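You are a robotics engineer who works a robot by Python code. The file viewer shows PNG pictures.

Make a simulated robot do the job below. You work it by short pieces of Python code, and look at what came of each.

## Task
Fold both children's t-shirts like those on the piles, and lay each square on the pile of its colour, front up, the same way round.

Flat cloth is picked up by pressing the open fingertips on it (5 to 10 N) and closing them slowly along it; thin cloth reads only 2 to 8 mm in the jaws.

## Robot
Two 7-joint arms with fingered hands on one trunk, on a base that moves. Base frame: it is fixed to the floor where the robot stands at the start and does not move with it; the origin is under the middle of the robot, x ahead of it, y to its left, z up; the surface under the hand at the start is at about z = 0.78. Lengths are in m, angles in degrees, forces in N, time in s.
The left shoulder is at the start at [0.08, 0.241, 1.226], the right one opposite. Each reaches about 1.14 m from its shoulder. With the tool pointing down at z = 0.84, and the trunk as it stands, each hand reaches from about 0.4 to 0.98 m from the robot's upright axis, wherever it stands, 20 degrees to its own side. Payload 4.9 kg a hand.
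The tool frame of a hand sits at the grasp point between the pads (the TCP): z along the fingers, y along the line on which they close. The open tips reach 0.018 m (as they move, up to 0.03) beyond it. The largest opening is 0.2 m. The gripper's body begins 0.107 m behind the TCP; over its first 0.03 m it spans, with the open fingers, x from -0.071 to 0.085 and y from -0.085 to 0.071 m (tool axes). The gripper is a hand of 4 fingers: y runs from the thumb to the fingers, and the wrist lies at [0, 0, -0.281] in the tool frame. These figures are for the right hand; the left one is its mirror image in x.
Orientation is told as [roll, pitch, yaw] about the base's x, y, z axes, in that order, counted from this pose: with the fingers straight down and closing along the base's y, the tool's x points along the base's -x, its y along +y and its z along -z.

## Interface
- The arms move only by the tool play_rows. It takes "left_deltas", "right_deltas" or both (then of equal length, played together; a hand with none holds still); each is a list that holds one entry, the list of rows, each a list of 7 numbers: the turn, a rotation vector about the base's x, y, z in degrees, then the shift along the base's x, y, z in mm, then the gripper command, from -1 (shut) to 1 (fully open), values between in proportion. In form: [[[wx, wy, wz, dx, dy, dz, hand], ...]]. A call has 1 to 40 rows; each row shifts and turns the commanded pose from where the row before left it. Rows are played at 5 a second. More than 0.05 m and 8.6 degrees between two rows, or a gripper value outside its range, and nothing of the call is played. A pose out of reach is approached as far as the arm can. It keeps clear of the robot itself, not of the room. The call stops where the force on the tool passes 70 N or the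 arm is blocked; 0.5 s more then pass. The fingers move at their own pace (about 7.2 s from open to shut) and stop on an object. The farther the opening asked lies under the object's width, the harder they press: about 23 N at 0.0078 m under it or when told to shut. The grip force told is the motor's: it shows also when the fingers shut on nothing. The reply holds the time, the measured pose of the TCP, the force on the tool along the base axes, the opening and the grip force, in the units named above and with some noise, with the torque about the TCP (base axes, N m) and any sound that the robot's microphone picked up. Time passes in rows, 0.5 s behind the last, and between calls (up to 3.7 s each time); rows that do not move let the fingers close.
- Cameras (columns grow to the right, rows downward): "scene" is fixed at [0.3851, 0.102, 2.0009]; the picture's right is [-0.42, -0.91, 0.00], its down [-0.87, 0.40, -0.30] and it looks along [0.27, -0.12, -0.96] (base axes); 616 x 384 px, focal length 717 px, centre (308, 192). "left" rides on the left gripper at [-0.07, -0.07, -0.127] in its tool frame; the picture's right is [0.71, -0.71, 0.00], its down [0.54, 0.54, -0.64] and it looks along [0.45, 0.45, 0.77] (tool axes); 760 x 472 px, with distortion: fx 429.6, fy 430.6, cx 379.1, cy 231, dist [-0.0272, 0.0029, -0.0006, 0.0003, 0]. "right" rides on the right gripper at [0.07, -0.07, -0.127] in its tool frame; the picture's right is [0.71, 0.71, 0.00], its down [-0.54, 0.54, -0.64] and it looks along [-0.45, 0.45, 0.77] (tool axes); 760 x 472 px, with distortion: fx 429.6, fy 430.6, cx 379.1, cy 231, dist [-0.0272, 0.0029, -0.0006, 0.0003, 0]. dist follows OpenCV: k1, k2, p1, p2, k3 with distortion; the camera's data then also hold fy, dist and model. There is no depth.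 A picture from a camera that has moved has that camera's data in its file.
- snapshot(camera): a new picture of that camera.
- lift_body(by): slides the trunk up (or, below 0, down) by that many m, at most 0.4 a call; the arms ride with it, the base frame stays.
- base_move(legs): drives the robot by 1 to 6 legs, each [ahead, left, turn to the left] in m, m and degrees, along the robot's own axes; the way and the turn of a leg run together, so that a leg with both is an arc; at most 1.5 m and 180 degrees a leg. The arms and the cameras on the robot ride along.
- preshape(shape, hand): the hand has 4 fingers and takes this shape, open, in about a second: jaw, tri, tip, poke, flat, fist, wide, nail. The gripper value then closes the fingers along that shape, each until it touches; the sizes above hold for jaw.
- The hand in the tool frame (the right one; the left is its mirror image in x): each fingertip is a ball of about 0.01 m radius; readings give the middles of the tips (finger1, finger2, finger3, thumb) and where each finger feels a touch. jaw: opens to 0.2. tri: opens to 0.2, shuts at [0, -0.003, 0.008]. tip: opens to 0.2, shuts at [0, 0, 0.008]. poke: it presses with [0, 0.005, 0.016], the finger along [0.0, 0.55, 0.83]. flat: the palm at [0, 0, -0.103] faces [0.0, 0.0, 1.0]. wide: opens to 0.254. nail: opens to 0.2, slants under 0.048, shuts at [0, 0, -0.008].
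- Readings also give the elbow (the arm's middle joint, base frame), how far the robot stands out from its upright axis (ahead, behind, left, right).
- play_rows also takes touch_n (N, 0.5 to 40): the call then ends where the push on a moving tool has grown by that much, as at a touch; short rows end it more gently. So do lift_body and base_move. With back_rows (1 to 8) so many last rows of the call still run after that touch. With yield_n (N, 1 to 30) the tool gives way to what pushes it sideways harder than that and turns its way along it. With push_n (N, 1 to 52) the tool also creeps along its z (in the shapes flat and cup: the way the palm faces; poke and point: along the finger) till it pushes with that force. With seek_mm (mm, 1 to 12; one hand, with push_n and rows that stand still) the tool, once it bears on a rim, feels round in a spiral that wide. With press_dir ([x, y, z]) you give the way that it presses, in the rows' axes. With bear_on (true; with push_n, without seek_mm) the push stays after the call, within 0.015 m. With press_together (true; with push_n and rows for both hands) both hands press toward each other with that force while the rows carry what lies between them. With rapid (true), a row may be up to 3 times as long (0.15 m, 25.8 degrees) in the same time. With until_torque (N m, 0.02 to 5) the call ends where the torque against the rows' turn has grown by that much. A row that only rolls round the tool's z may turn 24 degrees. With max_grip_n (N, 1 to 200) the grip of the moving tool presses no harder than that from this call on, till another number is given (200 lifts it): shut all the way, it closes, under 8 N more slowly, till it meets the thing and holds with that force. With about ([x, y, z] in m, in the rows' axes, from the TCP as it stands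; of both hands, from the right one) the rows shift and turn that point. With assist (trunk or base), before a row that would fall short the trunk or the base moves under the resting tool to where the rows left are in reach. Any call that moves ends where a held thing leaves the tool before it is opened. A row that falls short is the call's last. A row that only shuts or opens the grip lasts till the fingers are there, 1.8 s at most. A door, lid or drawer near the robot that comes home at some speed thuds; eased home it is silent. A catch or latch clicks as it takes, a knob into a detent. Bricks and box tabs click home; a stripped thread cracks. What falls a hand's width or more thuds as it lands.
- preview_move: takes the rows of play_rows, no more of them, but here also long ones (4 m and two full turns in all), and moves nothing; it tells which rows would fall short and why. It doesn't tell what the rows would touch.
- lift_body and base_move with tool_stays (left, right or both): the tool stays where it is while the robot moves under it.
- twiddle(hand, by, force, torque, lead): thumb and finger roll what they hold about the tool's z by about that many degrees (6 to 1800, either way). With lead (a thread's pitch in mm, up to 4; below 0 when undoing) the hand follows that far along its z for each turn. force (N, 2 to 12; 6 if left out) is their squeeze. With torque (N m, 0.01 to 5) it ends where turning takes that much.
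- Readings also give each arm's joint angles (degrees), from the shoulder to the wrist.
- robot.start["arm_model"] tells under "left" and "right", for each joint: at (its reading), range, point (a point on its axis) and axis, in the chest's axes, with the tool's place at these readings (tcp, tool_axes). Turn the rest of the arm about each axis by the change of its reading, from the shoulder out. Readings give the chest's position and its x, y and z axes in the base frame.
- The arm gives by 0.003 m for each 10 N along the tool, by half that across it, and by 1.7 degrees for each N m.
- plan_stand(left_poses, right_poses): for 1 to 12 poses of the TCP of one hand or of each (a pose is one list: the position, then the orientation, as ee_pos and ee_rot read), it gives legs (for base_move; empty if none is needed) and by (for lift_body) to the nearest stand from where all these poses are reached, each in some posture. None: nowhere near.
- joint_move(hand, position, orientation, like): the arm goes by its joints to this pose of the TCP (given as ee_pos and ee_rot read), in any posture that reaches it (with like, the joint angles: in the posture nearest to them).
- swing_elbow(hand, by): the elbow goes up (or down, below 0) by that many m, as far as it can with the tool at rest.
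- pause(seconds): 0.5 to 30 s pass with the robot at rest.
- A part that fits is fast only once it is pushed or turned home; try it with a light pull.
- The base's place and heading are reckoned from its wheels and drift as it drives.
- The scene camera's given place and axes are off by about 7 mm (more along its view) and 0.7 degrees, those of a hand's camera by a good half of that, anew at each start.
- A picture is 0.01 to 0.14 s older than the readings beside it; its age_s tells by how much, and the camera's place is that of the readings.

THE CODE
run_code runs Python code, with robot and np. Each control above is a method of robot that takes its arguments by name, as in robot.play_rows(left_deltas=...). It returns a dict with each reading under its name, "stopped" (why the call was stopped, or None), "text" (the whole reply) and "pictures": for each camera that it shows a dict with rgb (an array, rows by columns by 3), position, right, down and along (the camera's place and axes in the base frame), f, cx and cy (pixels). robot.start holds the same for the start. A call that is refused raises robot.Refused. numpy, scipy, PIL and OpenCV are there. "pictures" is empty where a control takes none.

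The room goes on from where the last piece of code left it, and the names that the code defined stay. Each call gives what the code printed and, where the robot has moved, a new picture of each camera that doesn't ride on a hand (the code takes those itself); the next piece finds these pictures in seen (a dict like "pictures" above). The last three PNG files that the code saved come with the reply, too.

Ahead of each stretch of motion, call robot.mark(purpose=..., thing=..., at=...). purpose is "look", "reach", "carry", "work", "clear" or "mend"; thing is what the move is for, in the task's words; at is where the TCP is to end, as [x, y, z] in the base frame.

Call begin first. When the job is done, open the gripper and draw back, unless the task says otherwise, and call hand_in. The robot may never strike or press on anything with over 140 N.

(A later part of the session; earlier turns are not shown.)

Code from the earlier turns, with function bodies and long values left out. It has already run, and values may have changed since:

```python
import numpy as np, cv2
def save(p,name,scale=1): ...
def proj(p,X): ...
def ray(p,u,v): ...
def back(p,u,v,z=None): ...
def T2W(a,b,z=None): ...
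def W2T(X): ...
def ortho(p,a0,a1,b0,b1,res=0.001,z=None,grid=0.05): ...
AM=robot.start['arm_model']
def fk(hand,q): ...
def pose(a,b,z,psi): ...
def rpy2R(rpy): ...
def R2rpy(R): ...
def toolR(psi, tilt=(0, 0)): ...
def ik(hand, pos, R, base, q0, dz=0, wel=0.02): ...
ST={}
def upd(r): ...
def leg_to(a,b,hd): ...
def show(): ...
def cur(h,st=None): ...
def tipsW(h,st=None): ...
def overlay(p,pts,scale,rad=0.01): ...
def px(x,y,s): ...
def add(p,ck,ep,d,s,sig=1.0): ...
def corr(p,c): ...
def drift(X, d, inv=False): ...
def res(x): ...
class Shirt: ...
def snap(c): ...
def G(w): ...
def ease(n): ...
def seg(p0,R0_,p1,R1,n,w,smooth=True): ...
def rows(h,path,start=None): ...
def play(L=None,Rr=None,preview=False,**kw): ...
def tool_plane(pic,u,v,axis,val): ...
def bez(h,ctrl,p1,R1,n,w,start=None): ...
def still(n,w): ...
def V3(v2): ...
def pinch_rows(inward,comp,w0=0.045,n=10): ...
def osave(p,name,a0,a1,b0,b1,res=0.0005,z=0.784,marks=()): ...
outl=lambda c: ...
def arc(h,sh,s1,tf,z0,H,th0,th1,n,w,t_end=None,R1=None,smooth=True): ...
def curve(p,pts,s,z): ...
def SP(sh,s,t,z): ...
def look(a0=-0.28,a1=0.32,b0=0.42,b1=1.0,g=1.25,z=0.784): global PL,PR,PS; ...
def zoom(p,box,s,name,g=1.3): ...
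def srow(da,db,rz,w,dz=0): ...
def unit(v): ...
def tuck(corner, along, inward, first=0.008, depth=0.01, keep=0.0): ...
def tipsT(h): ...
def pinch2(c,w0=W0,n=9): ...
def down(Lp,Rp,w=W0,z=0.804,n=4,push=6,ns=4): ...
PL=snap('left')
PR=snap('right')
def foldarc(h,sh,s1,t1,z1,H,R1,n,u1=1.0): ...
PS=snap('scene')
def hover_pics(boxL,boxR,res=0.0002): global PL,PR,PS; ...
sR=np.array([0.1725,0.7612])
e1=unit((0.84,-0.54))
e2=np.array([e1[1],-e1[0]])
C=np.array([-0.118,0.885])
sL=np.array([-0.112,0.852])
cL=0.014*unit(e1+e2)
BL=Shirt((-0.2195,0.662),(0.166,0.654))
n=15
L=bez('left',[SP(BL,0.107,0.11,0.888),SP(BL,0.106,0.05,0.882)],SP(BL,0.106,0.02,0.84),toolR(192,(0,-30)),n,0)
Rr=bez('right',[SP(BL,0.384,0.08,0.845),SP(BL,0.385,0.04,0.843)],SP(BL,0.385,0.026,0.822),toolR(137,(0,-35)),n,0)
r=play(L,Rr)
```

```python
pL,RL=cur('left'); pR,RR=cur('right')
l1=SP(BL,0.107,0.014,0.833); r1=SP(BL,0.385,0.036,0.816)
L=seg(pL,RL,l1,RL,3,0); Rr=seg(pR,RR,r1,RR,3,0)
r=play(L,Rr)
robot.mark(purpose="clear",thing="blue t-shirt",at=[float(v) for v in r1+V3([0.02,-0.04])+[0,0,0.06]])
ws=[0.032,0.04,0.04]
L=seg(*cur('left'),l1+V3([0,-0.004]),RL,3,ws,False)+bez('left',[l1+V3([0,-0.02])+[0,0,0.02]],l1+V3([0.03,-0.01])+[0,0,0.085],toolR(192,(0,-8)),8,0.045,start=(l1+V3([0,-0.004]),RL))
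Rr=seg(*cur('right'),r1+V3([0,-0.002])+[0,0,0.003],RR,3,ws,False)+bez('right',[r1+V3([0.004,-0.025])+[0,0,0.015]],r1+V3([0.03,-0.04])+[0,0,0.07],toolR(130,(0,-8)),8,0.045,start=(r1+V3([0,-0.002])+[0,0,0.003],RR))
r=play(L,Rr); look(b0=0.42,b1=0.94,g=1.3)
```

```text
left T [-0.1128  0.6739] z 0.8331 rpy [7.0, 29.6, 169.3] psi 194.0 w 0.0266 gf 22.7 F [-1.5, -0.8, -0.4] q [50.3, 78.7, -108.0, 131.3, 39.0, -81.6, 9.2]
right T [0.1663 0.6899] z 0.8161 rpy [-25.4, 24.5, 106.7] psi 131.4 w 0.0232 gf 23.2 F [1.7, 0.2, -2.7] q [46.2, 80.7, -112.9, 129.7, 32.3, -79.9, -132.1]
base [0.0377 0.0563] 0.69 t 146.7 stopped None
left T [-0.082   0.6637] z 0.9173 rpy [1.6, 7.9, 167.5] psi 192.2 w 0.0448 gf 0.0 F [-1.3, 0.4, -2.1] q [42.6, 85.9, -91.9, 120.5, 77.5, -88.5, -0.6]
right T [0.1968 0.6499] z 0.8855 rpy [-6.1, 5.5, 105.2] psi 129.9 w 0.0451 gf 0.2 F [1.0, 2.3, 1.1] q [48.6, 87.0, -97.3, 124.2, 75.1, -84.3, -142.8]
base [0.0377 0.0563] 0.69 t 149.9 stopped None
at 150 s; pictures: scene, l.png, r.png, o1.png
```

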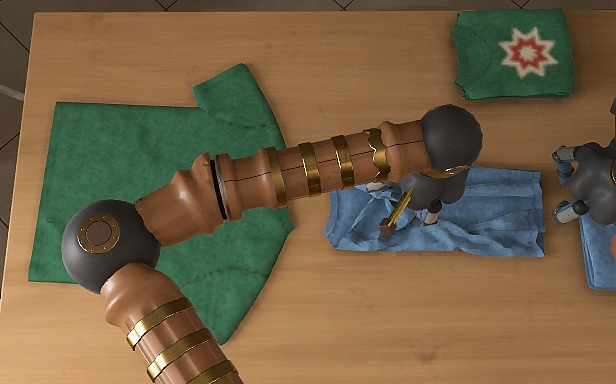

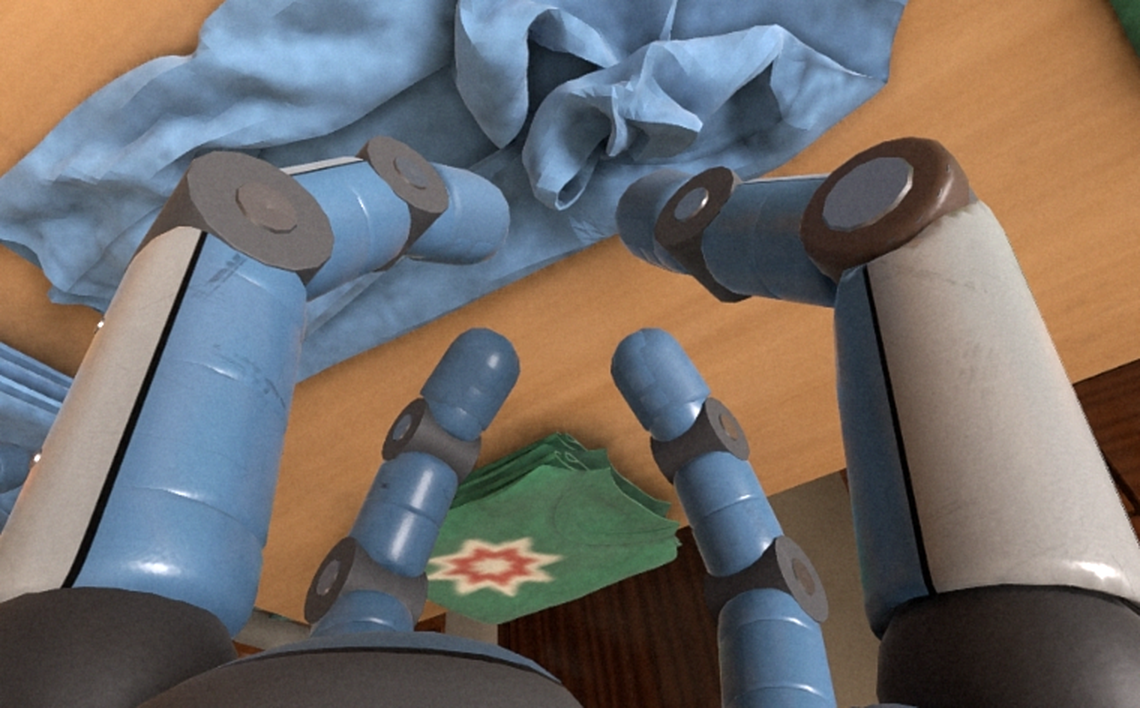

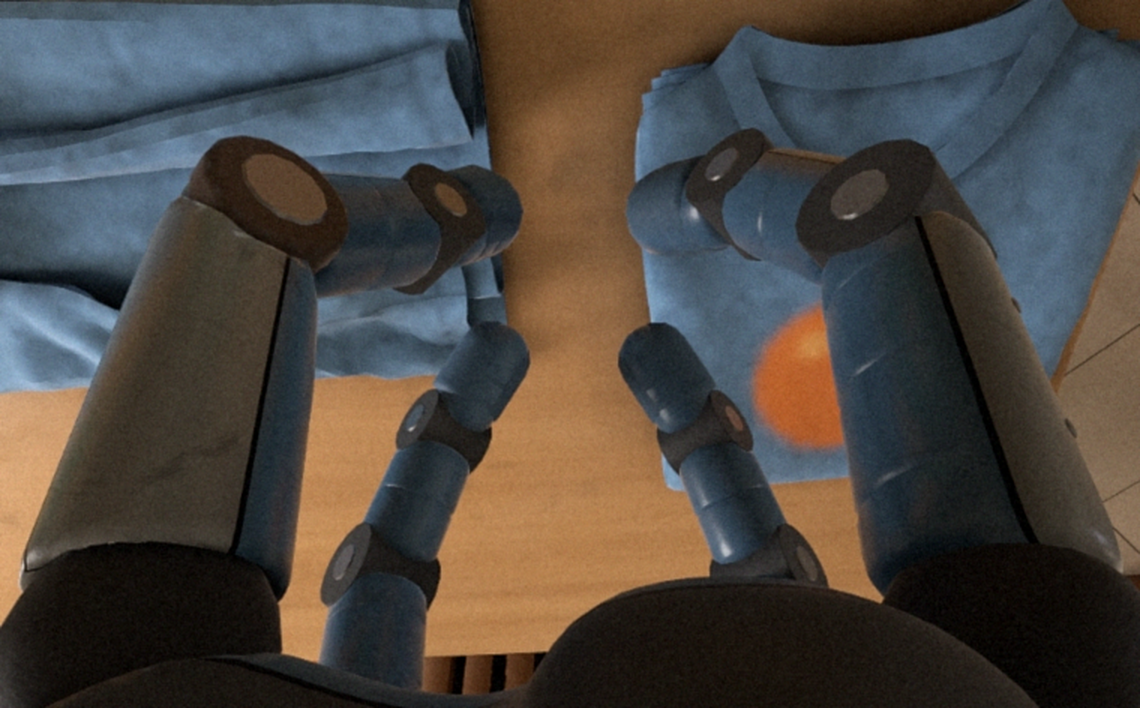

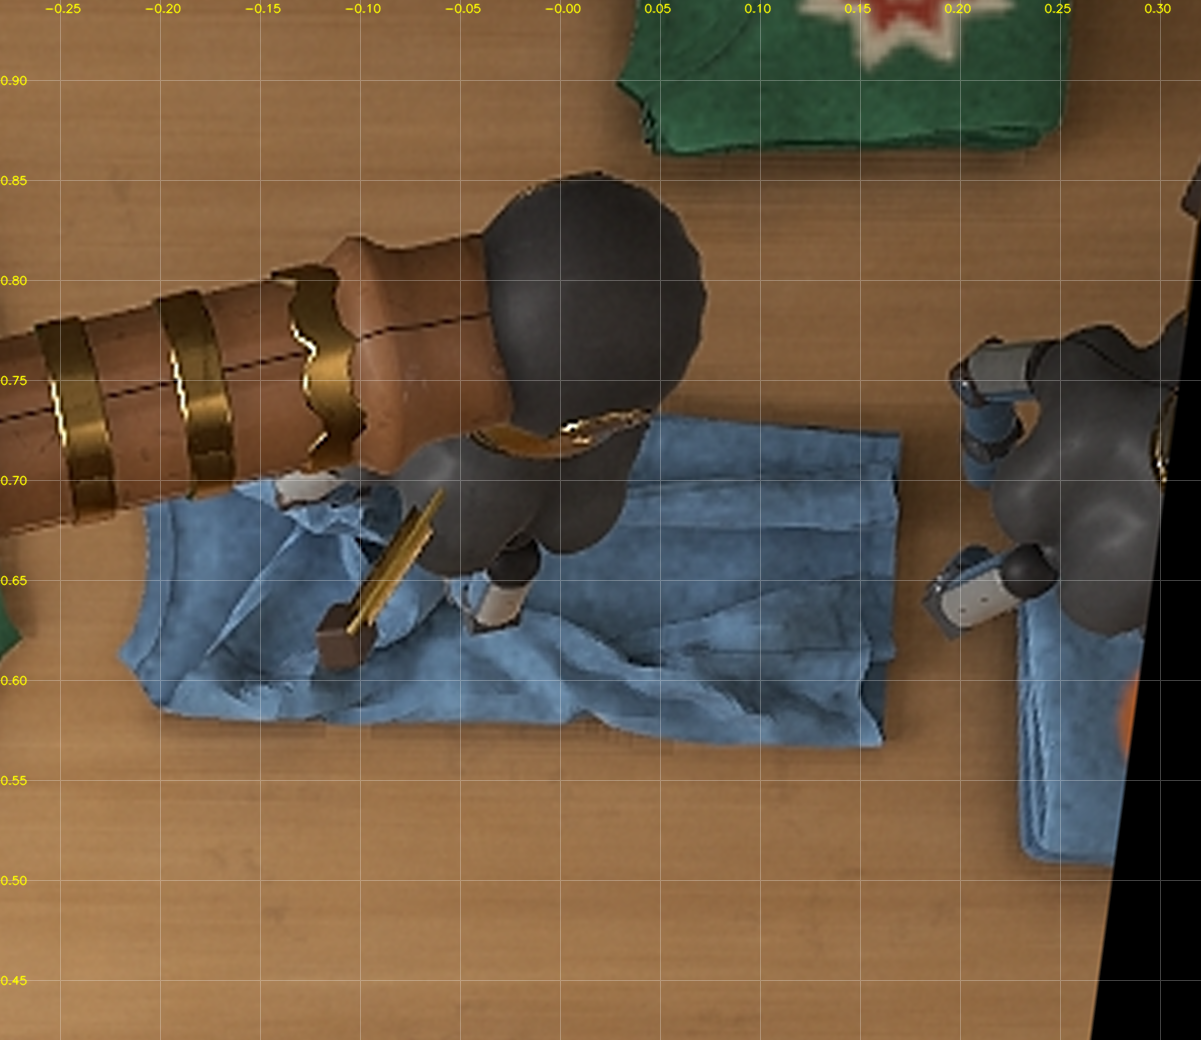

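```python
pts=[(640,90),(562,205),(775,28),(700,125),(500,147),(550,12),(885,78)]
for z in [0.79,0.805,0.82,0.835]: print(z,curve(PL,pts,1.5,z).round(3).tolist())
zoom(PL,(270,0,620,190),4,'c1.png',1.2); zoom(PS,(320,150,470,270),8,'c2.png',1.3)
osave(PL,'o2.png',-0.25,0.05,0.58,0.8,0.0003,z=0.815)
```

```text
0.79 [[-0.116, 0.686], [-0.062, 0.713], [-0.17, 0.695], [-0.13, 0.714], [-0.057, 0.674], [-0.103, 0.642], [-0.201, 0.739]]
0.805 [[-0.118, 0.679], [-0.067, 0.704], [-0.168, 0.687], [-0.13, 0.705], [-0.062, 0.667], [-0.106, 0.637], [-0.197, 0.728]]
0.82 [[-0.119, 0.671], [-0.071, 0.695], [-0.166, 0.678], [-0.131, 0.695], [-0.067, 0.66], [-0.108, 0.633], [-0.193, 0.717]]
0.835 [[-0.12, 0.664], [-0.076, 0.685], [-0.164, 0.67], [-0.131, 0.686], [-0.072, 0.654], [-0.11, 0.628], [-0.189, 0.707]]
at 150 s; pictures: c1.png, c2.png, o2.png
```

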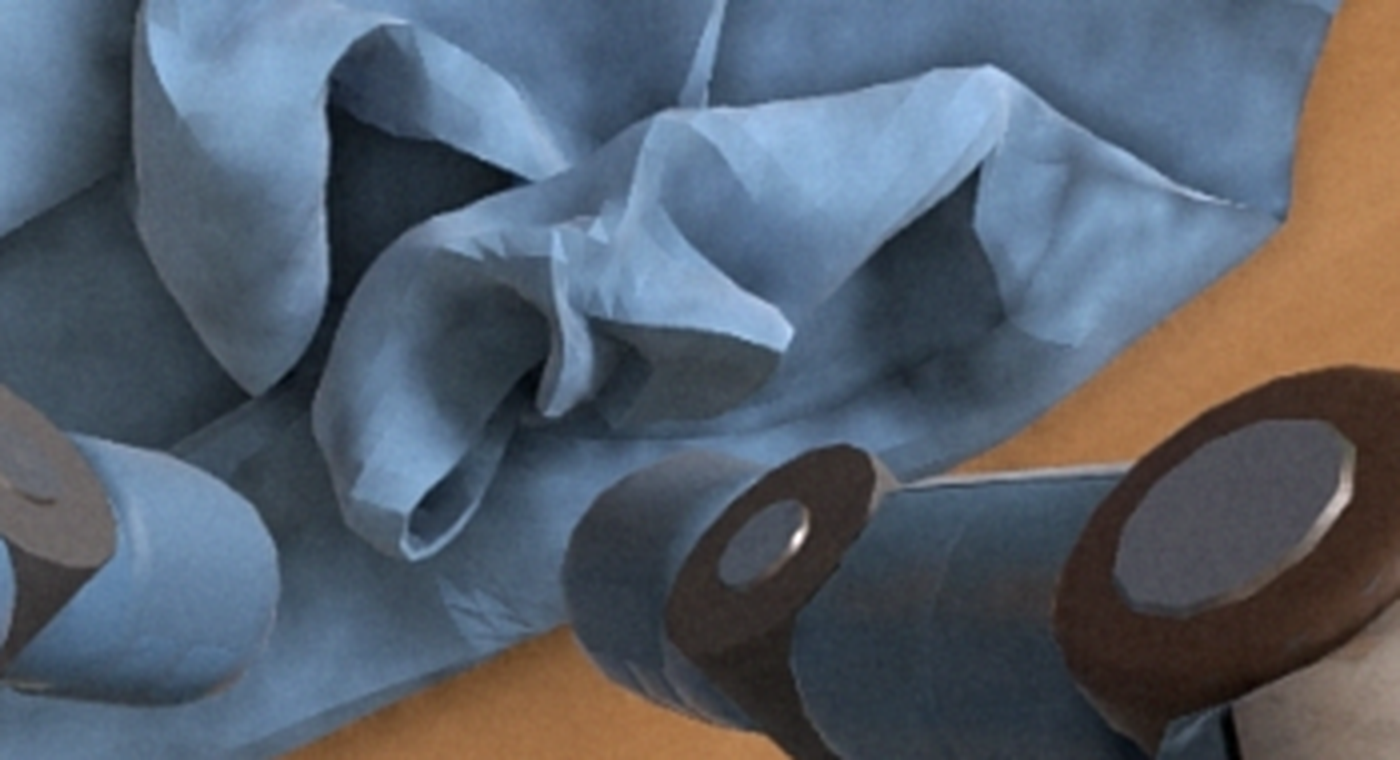

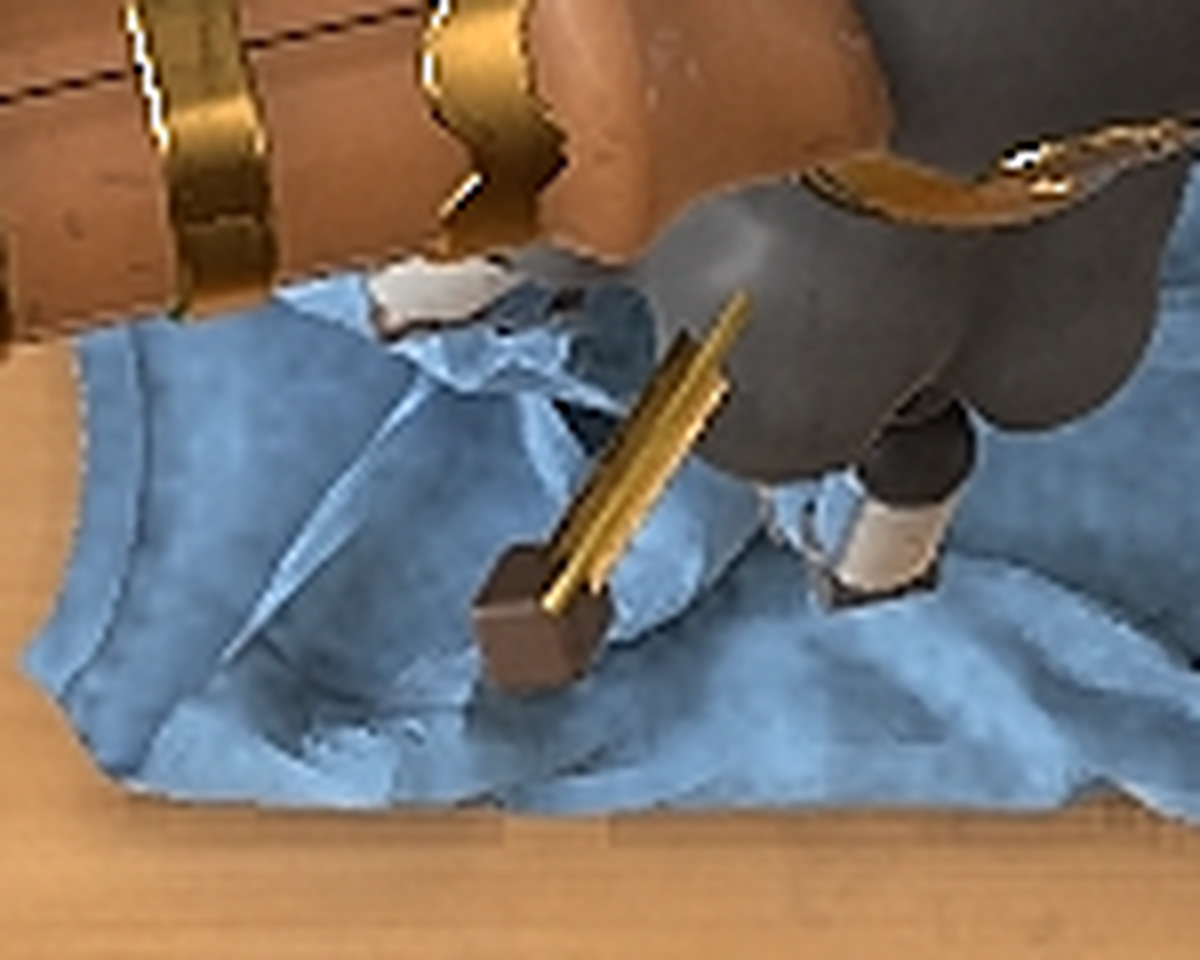

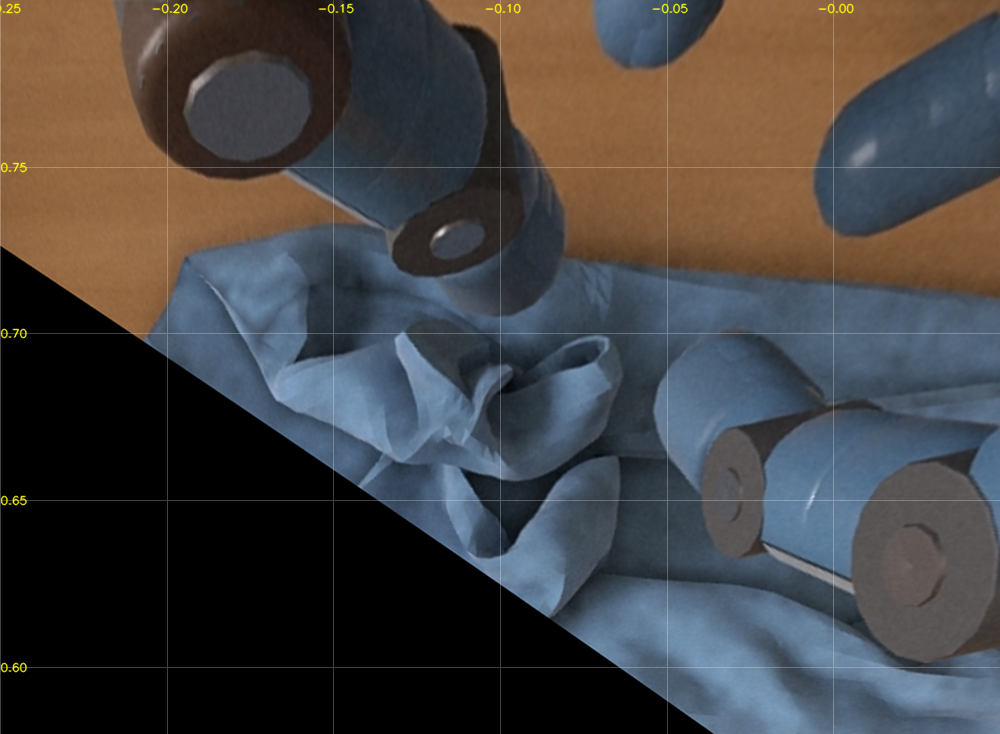

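```python
robot.mark(purpose="work",thing="blue t-shirt, smooth the far sleeve flat",at=[float(v) for v in T2W(-0.10,0.666,0.812)])
RLc=toolR(135)
L=bez('left',[T2W(-0.095,0.74,0.90),T2W(-0.10,0.765,0.86)],T2W(-0.10,0.745,0.834),RLc,11,0.045)
L+=bez('left',[T2W(-0.10,0.715,0.826),T2W(-0.10,0.675,0.826)],T2W(-0.10,0.664,0.811),RLc,9,0.045,start=(T2W(-0.10,0.745,0.834),RLc))
r=play(L,None); PLc=snap('left'); save(PLc,'l0.png',1.5)
robot.mark(purpose="reach",thing="blue t-shirt, far hem corner",at=[float(v) for v in T2W(0.148,0.70,0.80)])
r=play(bez('left',[T2W(-0.10,0.662,0.87)],T2W(-0.05,0.70,0.89),RLc,7,0.047),None)
look(b0=0.42,b1=0.94,g=1.2); save(PLc,'r.png',1.5)
```

```text
left T [-0.1007  0.6645] z 0.8105 rpy [0.2, 0.1, 110.3] psi 135.0 w 0.0448 gf 0.0 F [0.7, 0.8, 0.3] q [42.5, 81.7, -101.9, 111.8, 77.7, -81.8, -64.6]
right T [0.1967 0.65  ] z 0.8855 rpy [-6.1, 5.5, 105.2] psi 129.9 w 0.0451 gf 0.0 F [1.2, 1.5, -0.1] q [48.6, 87.0, -97.3, 124.2, 75.0, -84.2, -142.8]
base [0.0377 0.0563] 0.69 t 154.1 stopped None
left T [-0.0499  0.6993] z 0.8908 rpy [-0.1, -0.4, 110.3] psi 135.0 w 0.0468 gf 0.0 F [-3.8, 0.4, 1.0] q [34.8, 86.2, -94.2, 106.3, 85.1, -87.2, -64.0]
right T [0.1968 0.65  ] z 0.8855 rpy [-6.1, 5.5, 105.2] psi 129.9 w 0.0451 gf 0.0 F [1.4, 1.6, -0.6] q [48.6, 87.0, -97.4, 124.2, 74.9, -84.3, -142.7]
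base [0.0378 0.0563] 0.69 t 156.0 stopped None
at 156 s; pictures: scene, l.png, o1.png, r.png
```

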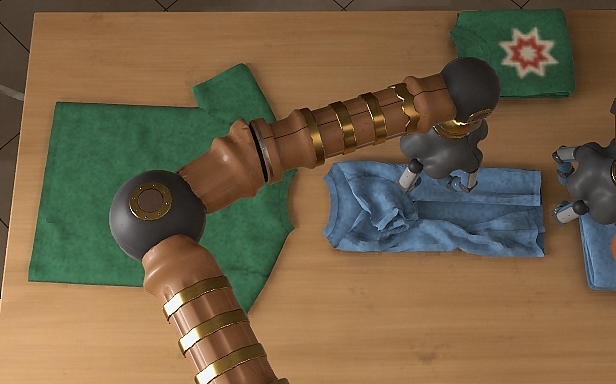

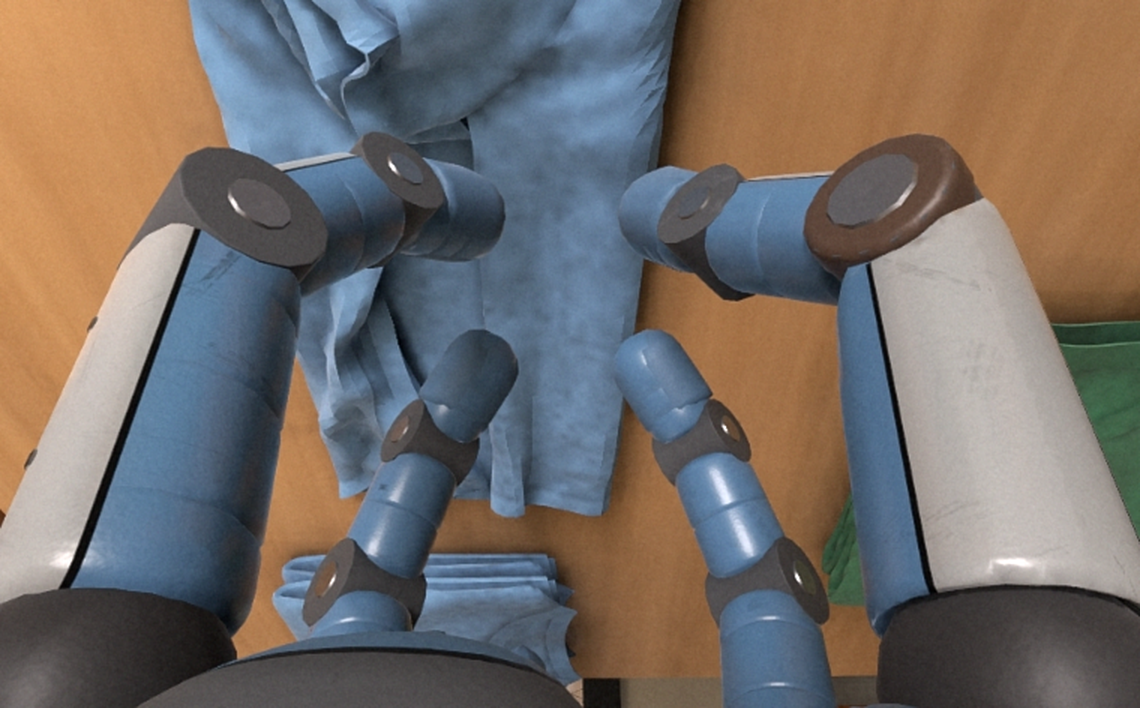

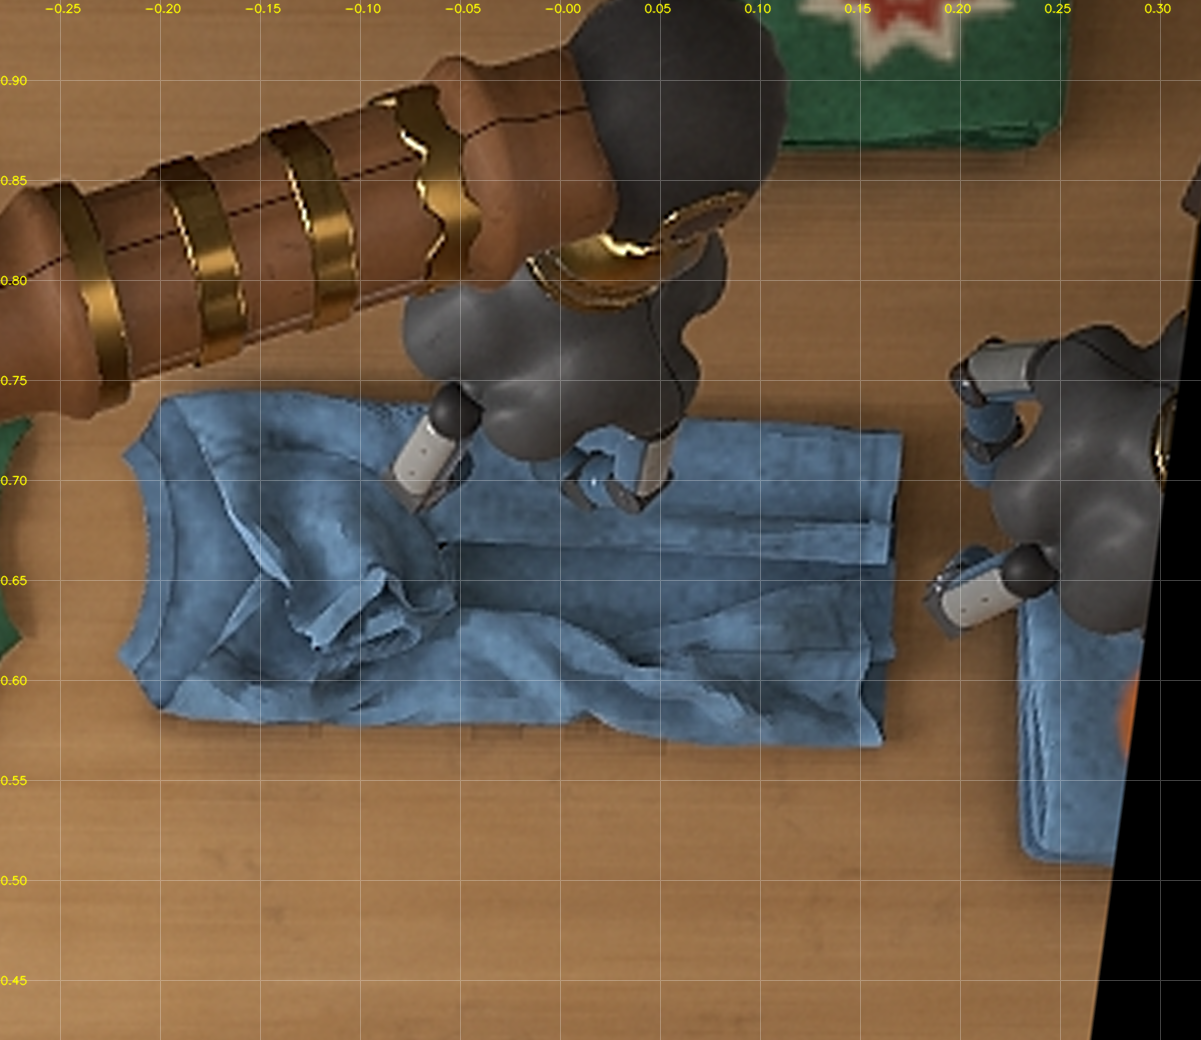

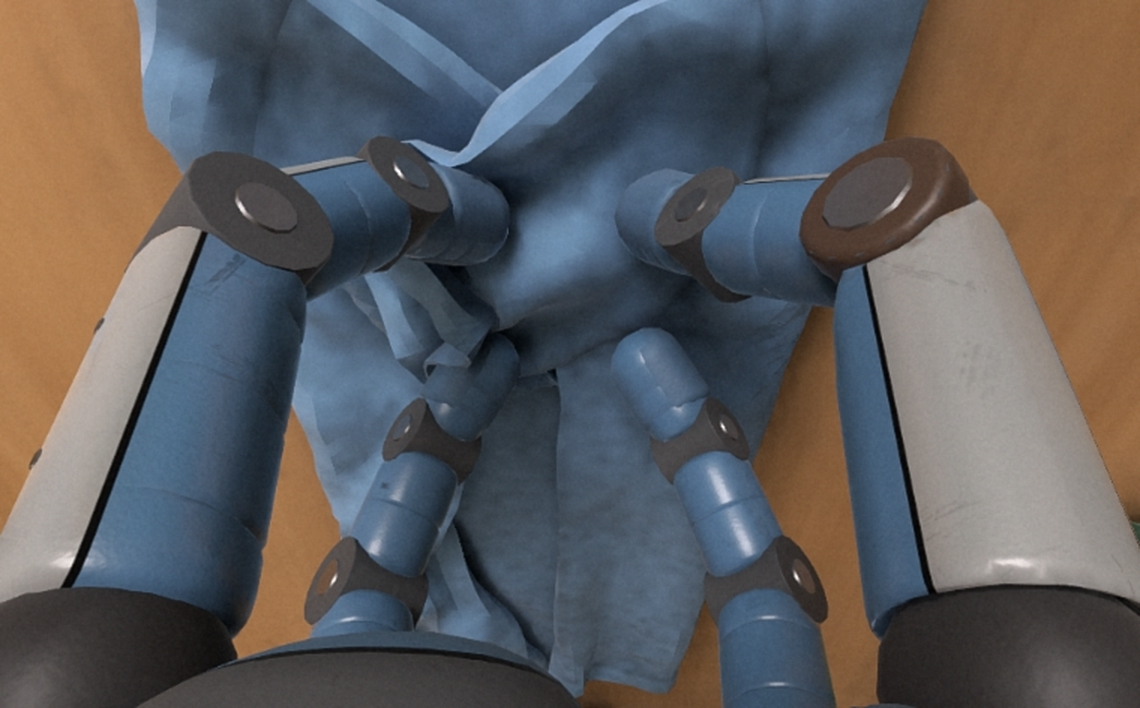

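```python
show()
```

```text
left T [-0.0499  0.6993] z 0.8908 rpy [-0.1, -0.4, 110.3] psi 135.0 w 0.0468 gf 0.0 F [-3.8, 0.4, 1.0] q [34.8, 86.2, -94.2, 106.3, 85.1, -87.2, -64.0]
right T [0.1968 0.65  ] z 0.8855 rpy [-6.1, 5.5, 105.2] psi 129.9 w 0.0451 gf 0.0 F [1.4, 1.6, -0.6] q [48.6, 87.0, -97.4, 124.2, 74.9, -84.3, -142.7]
base [0.0378 0.0563] 0.69 t 156.0 stopped None
at 156 s; pictures: none, as the robot has not moved
```

```python
look(-0.35,0.45,0.42,1.05)
print(sorted(ST.keys()))
print(ST['left_fingertips'],ST['right_fingertips'])
```

```text
['arm_model', 'chest axes', 'chest position', "left joints allow a turn about the tool's z of", 'left_ee_pos', 'left_ee_rot', 'left_elbow', 'left_fingertips', 'left_ft_force', 'left_ft_torque', 'left_grasp_force', 'left_gripper_width', 'left_joint angles', 'left_mean force', 'left_shape', "right joints allow a turn about the tool's z of", 'right_ee_pos', 'right_ee_rot', 'right_elbow', 'right_fingertips', 'right_ft_force', 'right_ft_torque', 'right_grasp_force', 'right_gripper_width', 'right_joint angles', 'right_mean force', 'right_shape', 'right_touch', 'robot x, y, heading', 'stands out', 'stopped', 'stopped in row 12 (right hand)', 'stopped in row 2 (right hand)', 'stopped in row 5 (left hand)', 'stopped in row 5 (right hand)', 'stopped in row 7 (right hand)', 'stopped in row 8 (left hand)', 'time_s', 'trunk travel left (down, up)']
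[[-0.0333, 0.0, 0.0079], [-0.0002, 0.0329, 0.0082], [0.0325, -0.0006, 0.008], [0.0003, -0.0333, 0.0084]] [[0.0325, 0.0002, 0.0087], [-0.0001, 0.0338, 0.0088], [-0.0317, -0.0005, 0.0083], [0.0005, -0.0319, 0.0082]]
at 156 s; pictures: l.png, r.png, o1.png
```

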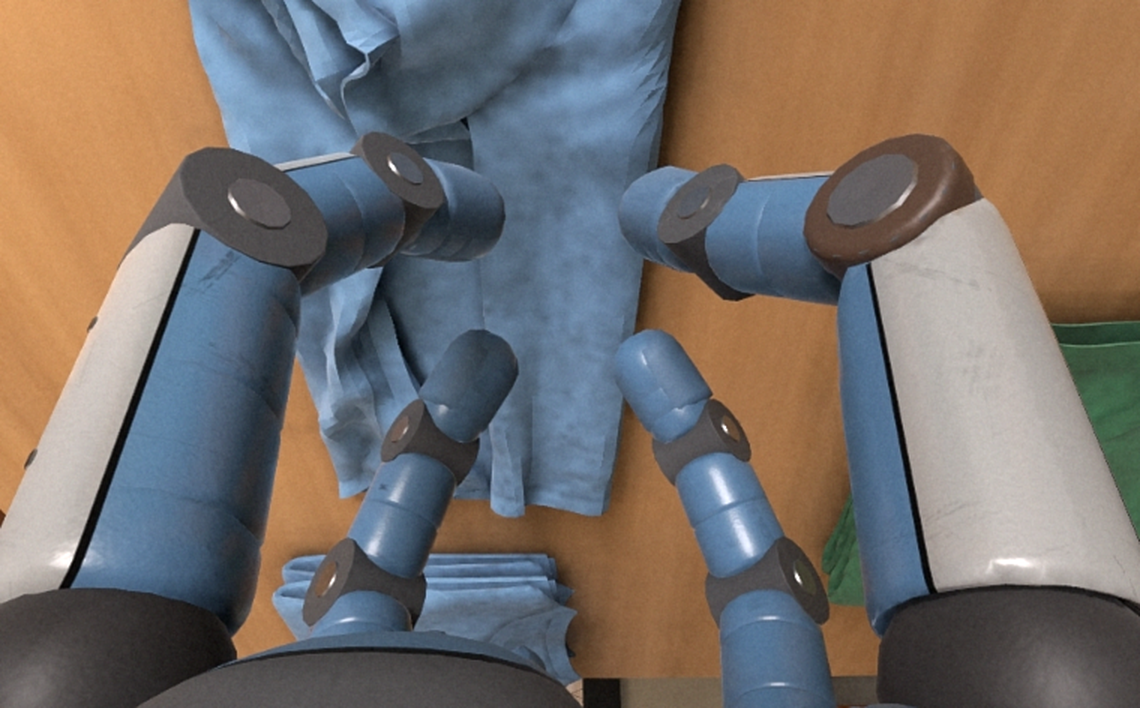

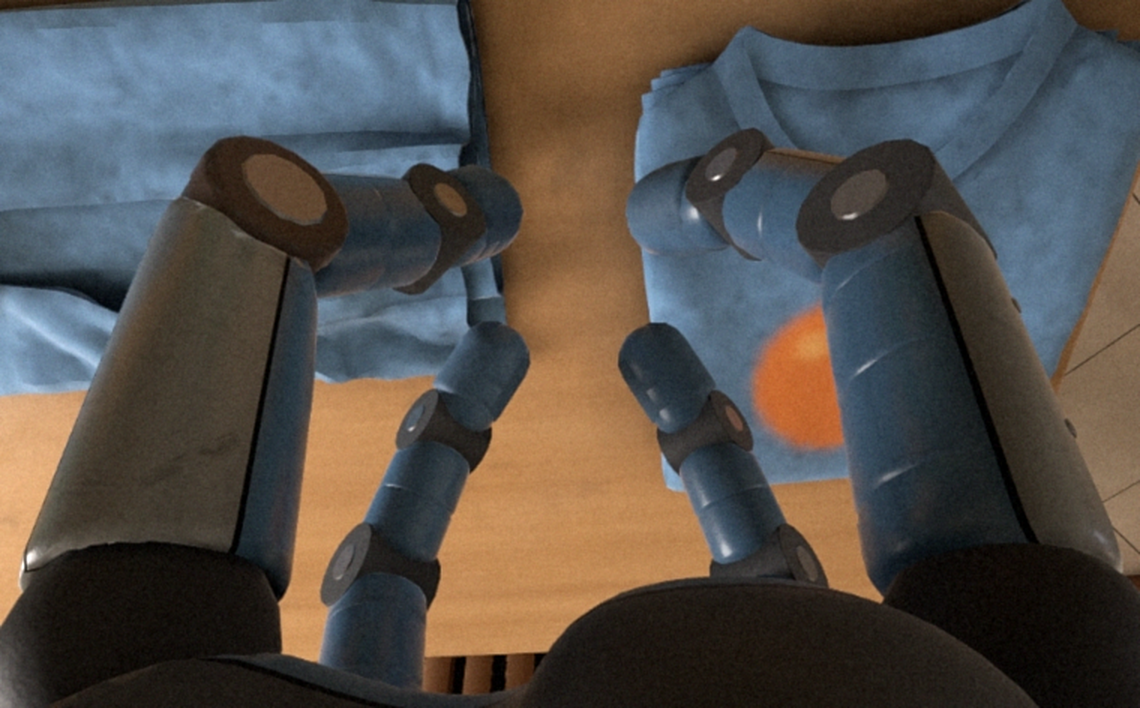

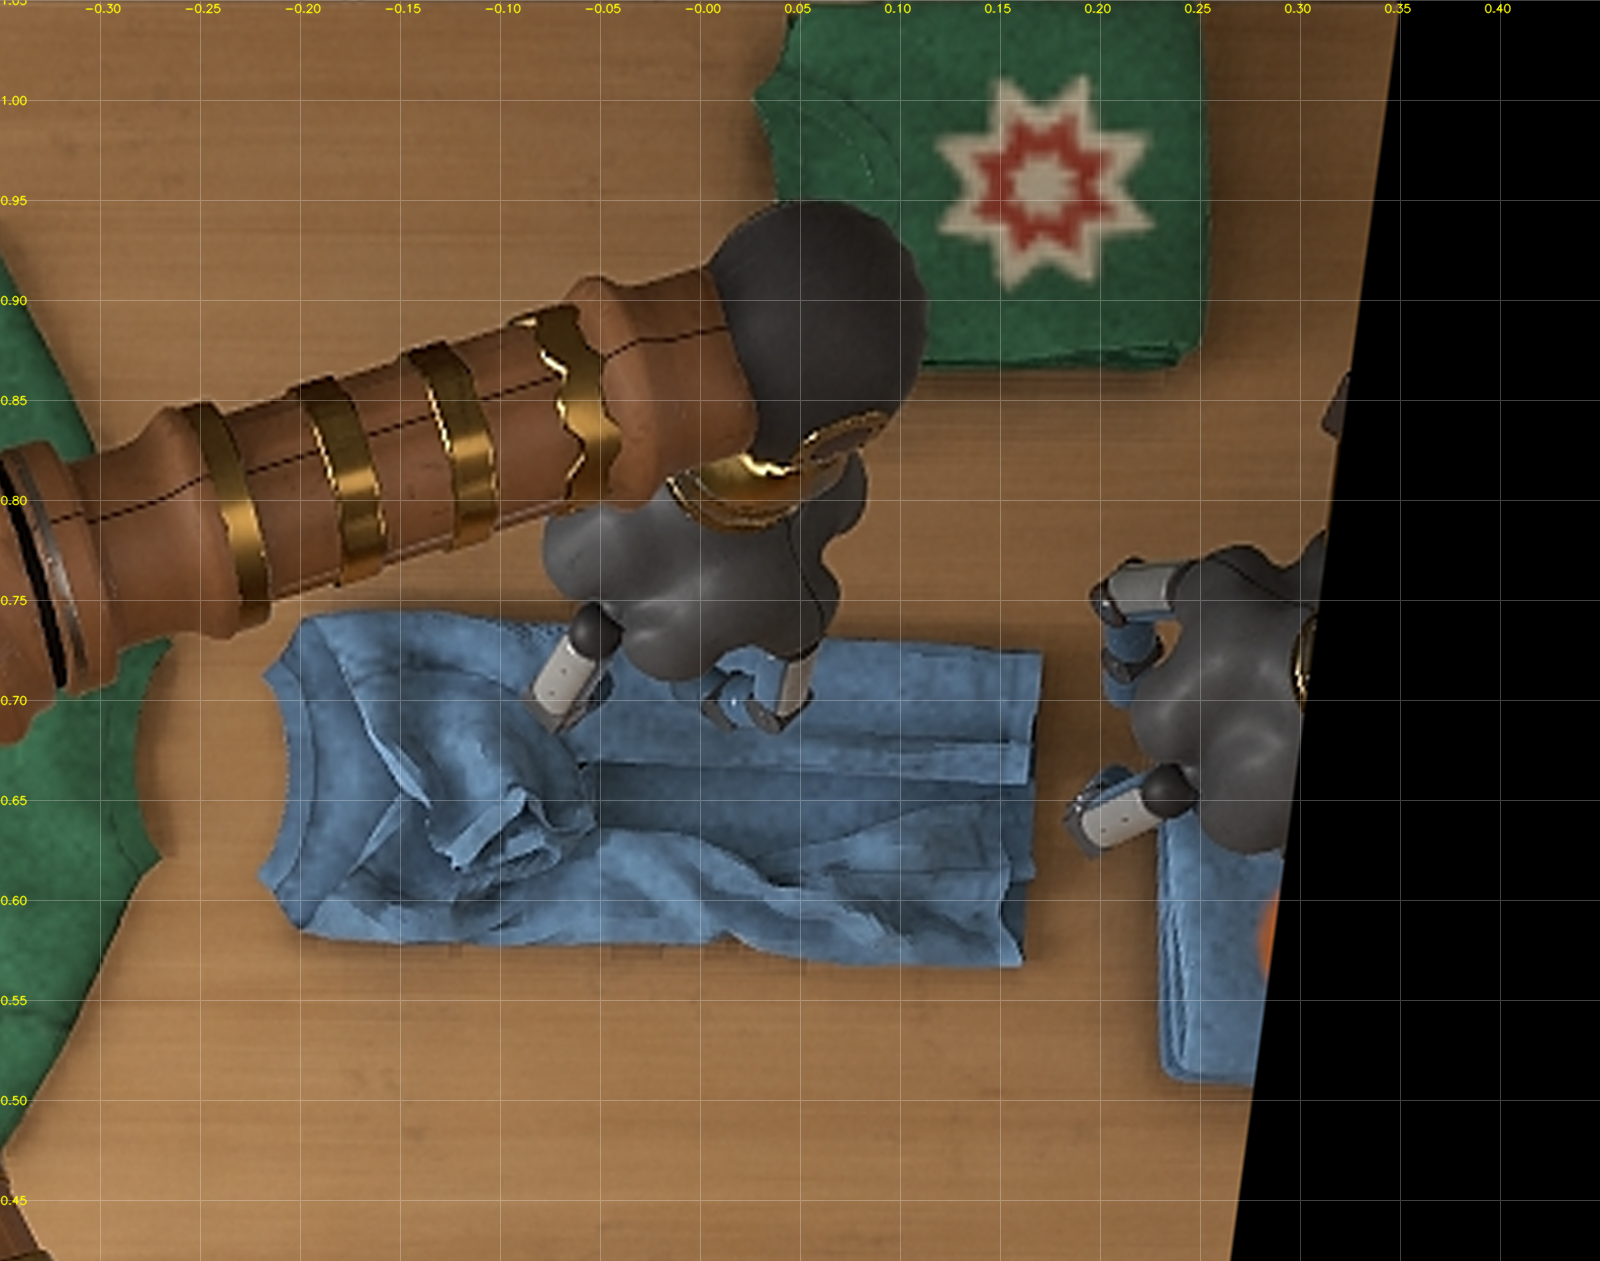

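```python
q=dict(PR); q['rgb']=np.clip(PR['rgb']*1.6,0,255); osave(q,'r.png',0.02,0.42,0.48,0.78,0.0003,z=0.786,marks=[(0.171,0.723),(0.161,0.567)])
q=dict(PL); q['rgb']=np.clip(PL['rgb']*1.3,0,255); osave(q,'l.png',-0.02,0.28,0.52,0.78,0.0003,z=0.786,marks=[(0.171,0.723),(0.161,0.567)])
print(AM['left']['range'],AM['right']['range'])
def pv(Ls,Rs):
    # Ls,Rs: lists of (a,b,z,psi,(la,lb),w)
    L=[(T2W(a,b,z),toolR(p,t),w) for a,b,z,p,t,w in Ls]; R_=[(T2W(a,b,z),toolR(p,t),w) for a,b,z,p,t,w in Rs]
    return play(L,R_,preview=True)
for lean in [20,28,35]:
    print('---',lean)
    pv([(0.05,0.70,0.87,135,(0,0),0.047),(0.147,0.70,0.80,135,(0,0),0.047),(0.14,0.695,0.805,135,(0,lean),0.0),(0.14,0.695,0.805,135,(0,lean),0.0)],
       [(0.18,0.55,0.88,80,(0,-5),0.047),(0.14,0.51,0.86,45,(0,0),0.047),(0.14,0.53,0.85,45,(0,0),0.047),(0.138,0.59,0.80,45,(0,0),0.047)])
```

```text
[[-107.0, 107.0], [-66.0, 124.0], [-147.0, 147.0], [2.0, 147.0], [-164.0, 164.0], [-115.0, 115.0], [-172.0, 172.0]] [[-107.0, 107.0], [-66.0, 124.0], [-147.0, 147.0], [2.0, 147.0], [-164.0, 164.0], [-115.0, 115.0], [-172.0, 172.0]]
--- 20
every row is in reach
left fingertips at the last pose, as now bent (base frame): [[0.56, -0.386, 0.805], [0.541, -0.429, 0.805], [0.581, -0.447, 0.79], [0.6, -0.405, 0.789]]
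right fingertips at the last pose, as now bent (base frame): [[0.448, -0.383, 0.792], [0.467, -0.341, 0.792], [0.508, -0.361, 0.792], [0.489, -0.402, 0.792]]
--- 28
every row is in reach
left fingertips at the last pose, as now bent (base frame): [[0.561, -0.387, 0.809], [0.541, -0.429, 0.809], [0.579, -0.446, 0.787], [0.598, -0.404, 0.787]]
right fingertips at the last pose, as now bent (base frame): [[0.448, -0.383, 0.792], [0.467, -0.341, 0.792], [0.508, -0.361, 0.792], [0.489, -0.402, 0.792]]
--- 35
every row is in reach
left fingertips at the last pose, as now bent (base frame): [[0.561, -0.387, 0.812], [0.542, -0.429, 0.812], [0.576, -0.445, 0.785], [0.596, -0.403, 0.785]]
right fingertips at the last pose, as now bent (base frame): [[0.448, -0.383, 0.792], [0.467, -0.341, 0.792], [0.508, -0.361, 0.792], [0.489, -0.402, 0.792]]
at 156 s; pictures: scene, r.png, l.png
```

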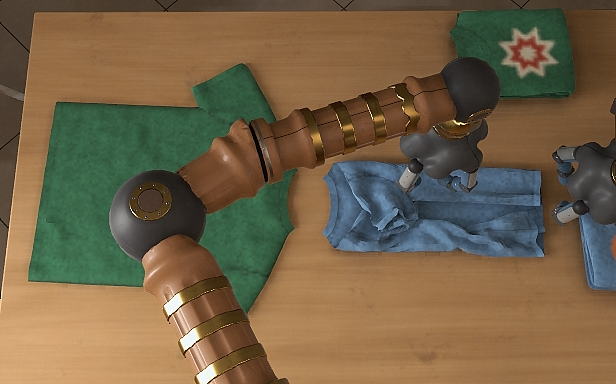

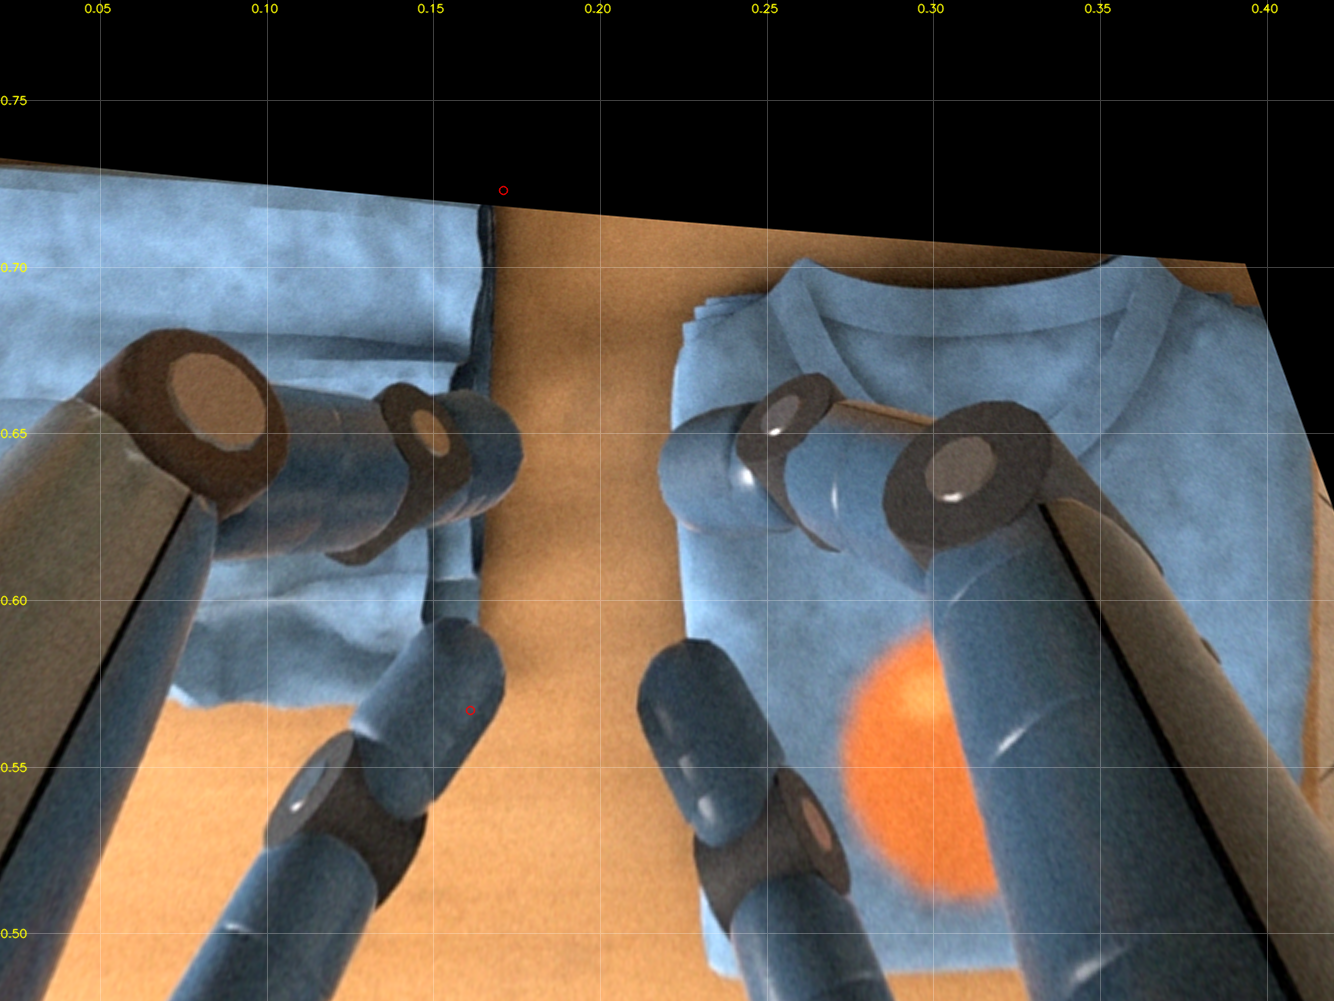

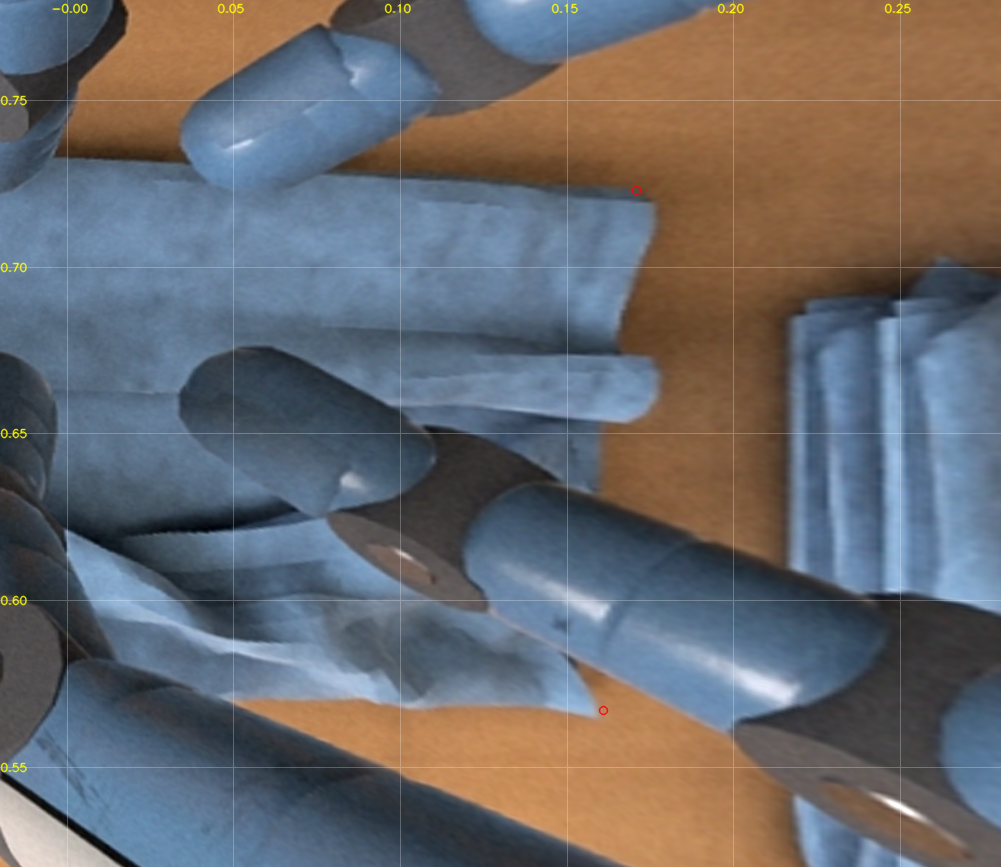

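```python
for lean,bR in [(0,0.69),(0,0.59),(10,0.59),(15,0.59)]:
    print('---',lean,bR)
    pv([(0.05,0.70,0.87,135,(0,0),0.047),(0.147,0.70,0.80,135,(0,0),0.047),(0.14,0.695,0.805,135,(0,lean),0.0),(0.14,0.695,0.805,135,(0,lean),0.0)],
       [(0.18,0.55,0.88,80,(0,-5),0.047),(0.14,0.51,0.86,45,(0,0),0.047),(0.14,0.53,0.85,45,(0,0),0.047),(0.138,bR,0.80,45,(0,0),0.047)])
```

```text
--- 0 0.69
right hand would fall short: row 4 (row 4: the arm would meet the other arm; short by 0.085 m and 0.0 degrees; another posture of the arm reaches the last pose; with assist the robot looks for a place from which the rows are in reach)
left fingertips at the last pose, as now bent (base frame): [[0.562, -0.387, 0.797], [0.542, -0.429, 0.797], [0.584, -0.449, 0.797], [0.604, -0.406, 0.797]]
right fingertips at the last pose, as now bent (base frame): [[0.539, -0.425, 0.792], [0.558, -0.383, 0.792], [0.599, -0.403, 0.792], [0.58, -0.444, 0.792]]
--- 0 0.59
every row is in reach
left fingertips at the last pose, as now bent (base frame): [[0.562, -0.387, 0.797], [0.542, -0.429, 0.797], [0.584, -0.449, 0.797], [0.604, -0.406, 0.797]]
right fingertips at the last pose, as now bent (base frame): [[0.448, -0.383, 0.792], [0.467, -0.341, 0.792], [0.508, -0.361, 0.792], [0.489, -0.402, 0.792]]
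--- 10 0.59
every row is in reach
left fingertips at the last pose, as now bent (base frame): [[0.561, -0.387, 0.801], [0.541, -0.429, 0.801], [0.583, -0.448, 0.793], [0.602, -0.406, 0.793]]
right fingertips at the last pose, as now bent (base frame): [[0.448, -0.383, 0.792], [0.467, -0.341, 0.792], [0.508, -0.361, 0.792], [0.489, -0.402, 0.792]]
--- 15 0.59
every row is in reach
left fingertips at the last pose, as now bent (base frame): [[0.56, -0.386, 0.803], [0.541, -0.429, 0.803], [0.582, -0.448, 0.791], [0.601, -0.405, 0.791]]
right fingertips at the last pose, as now bent (base frame): [[0.448, -0.383, 0.792], [0.467, -0.341, 0.792], [0.508, -0.361, 0.792], [0.489, -0.402, 0.792]]
at 156 s; pictures: scene
```

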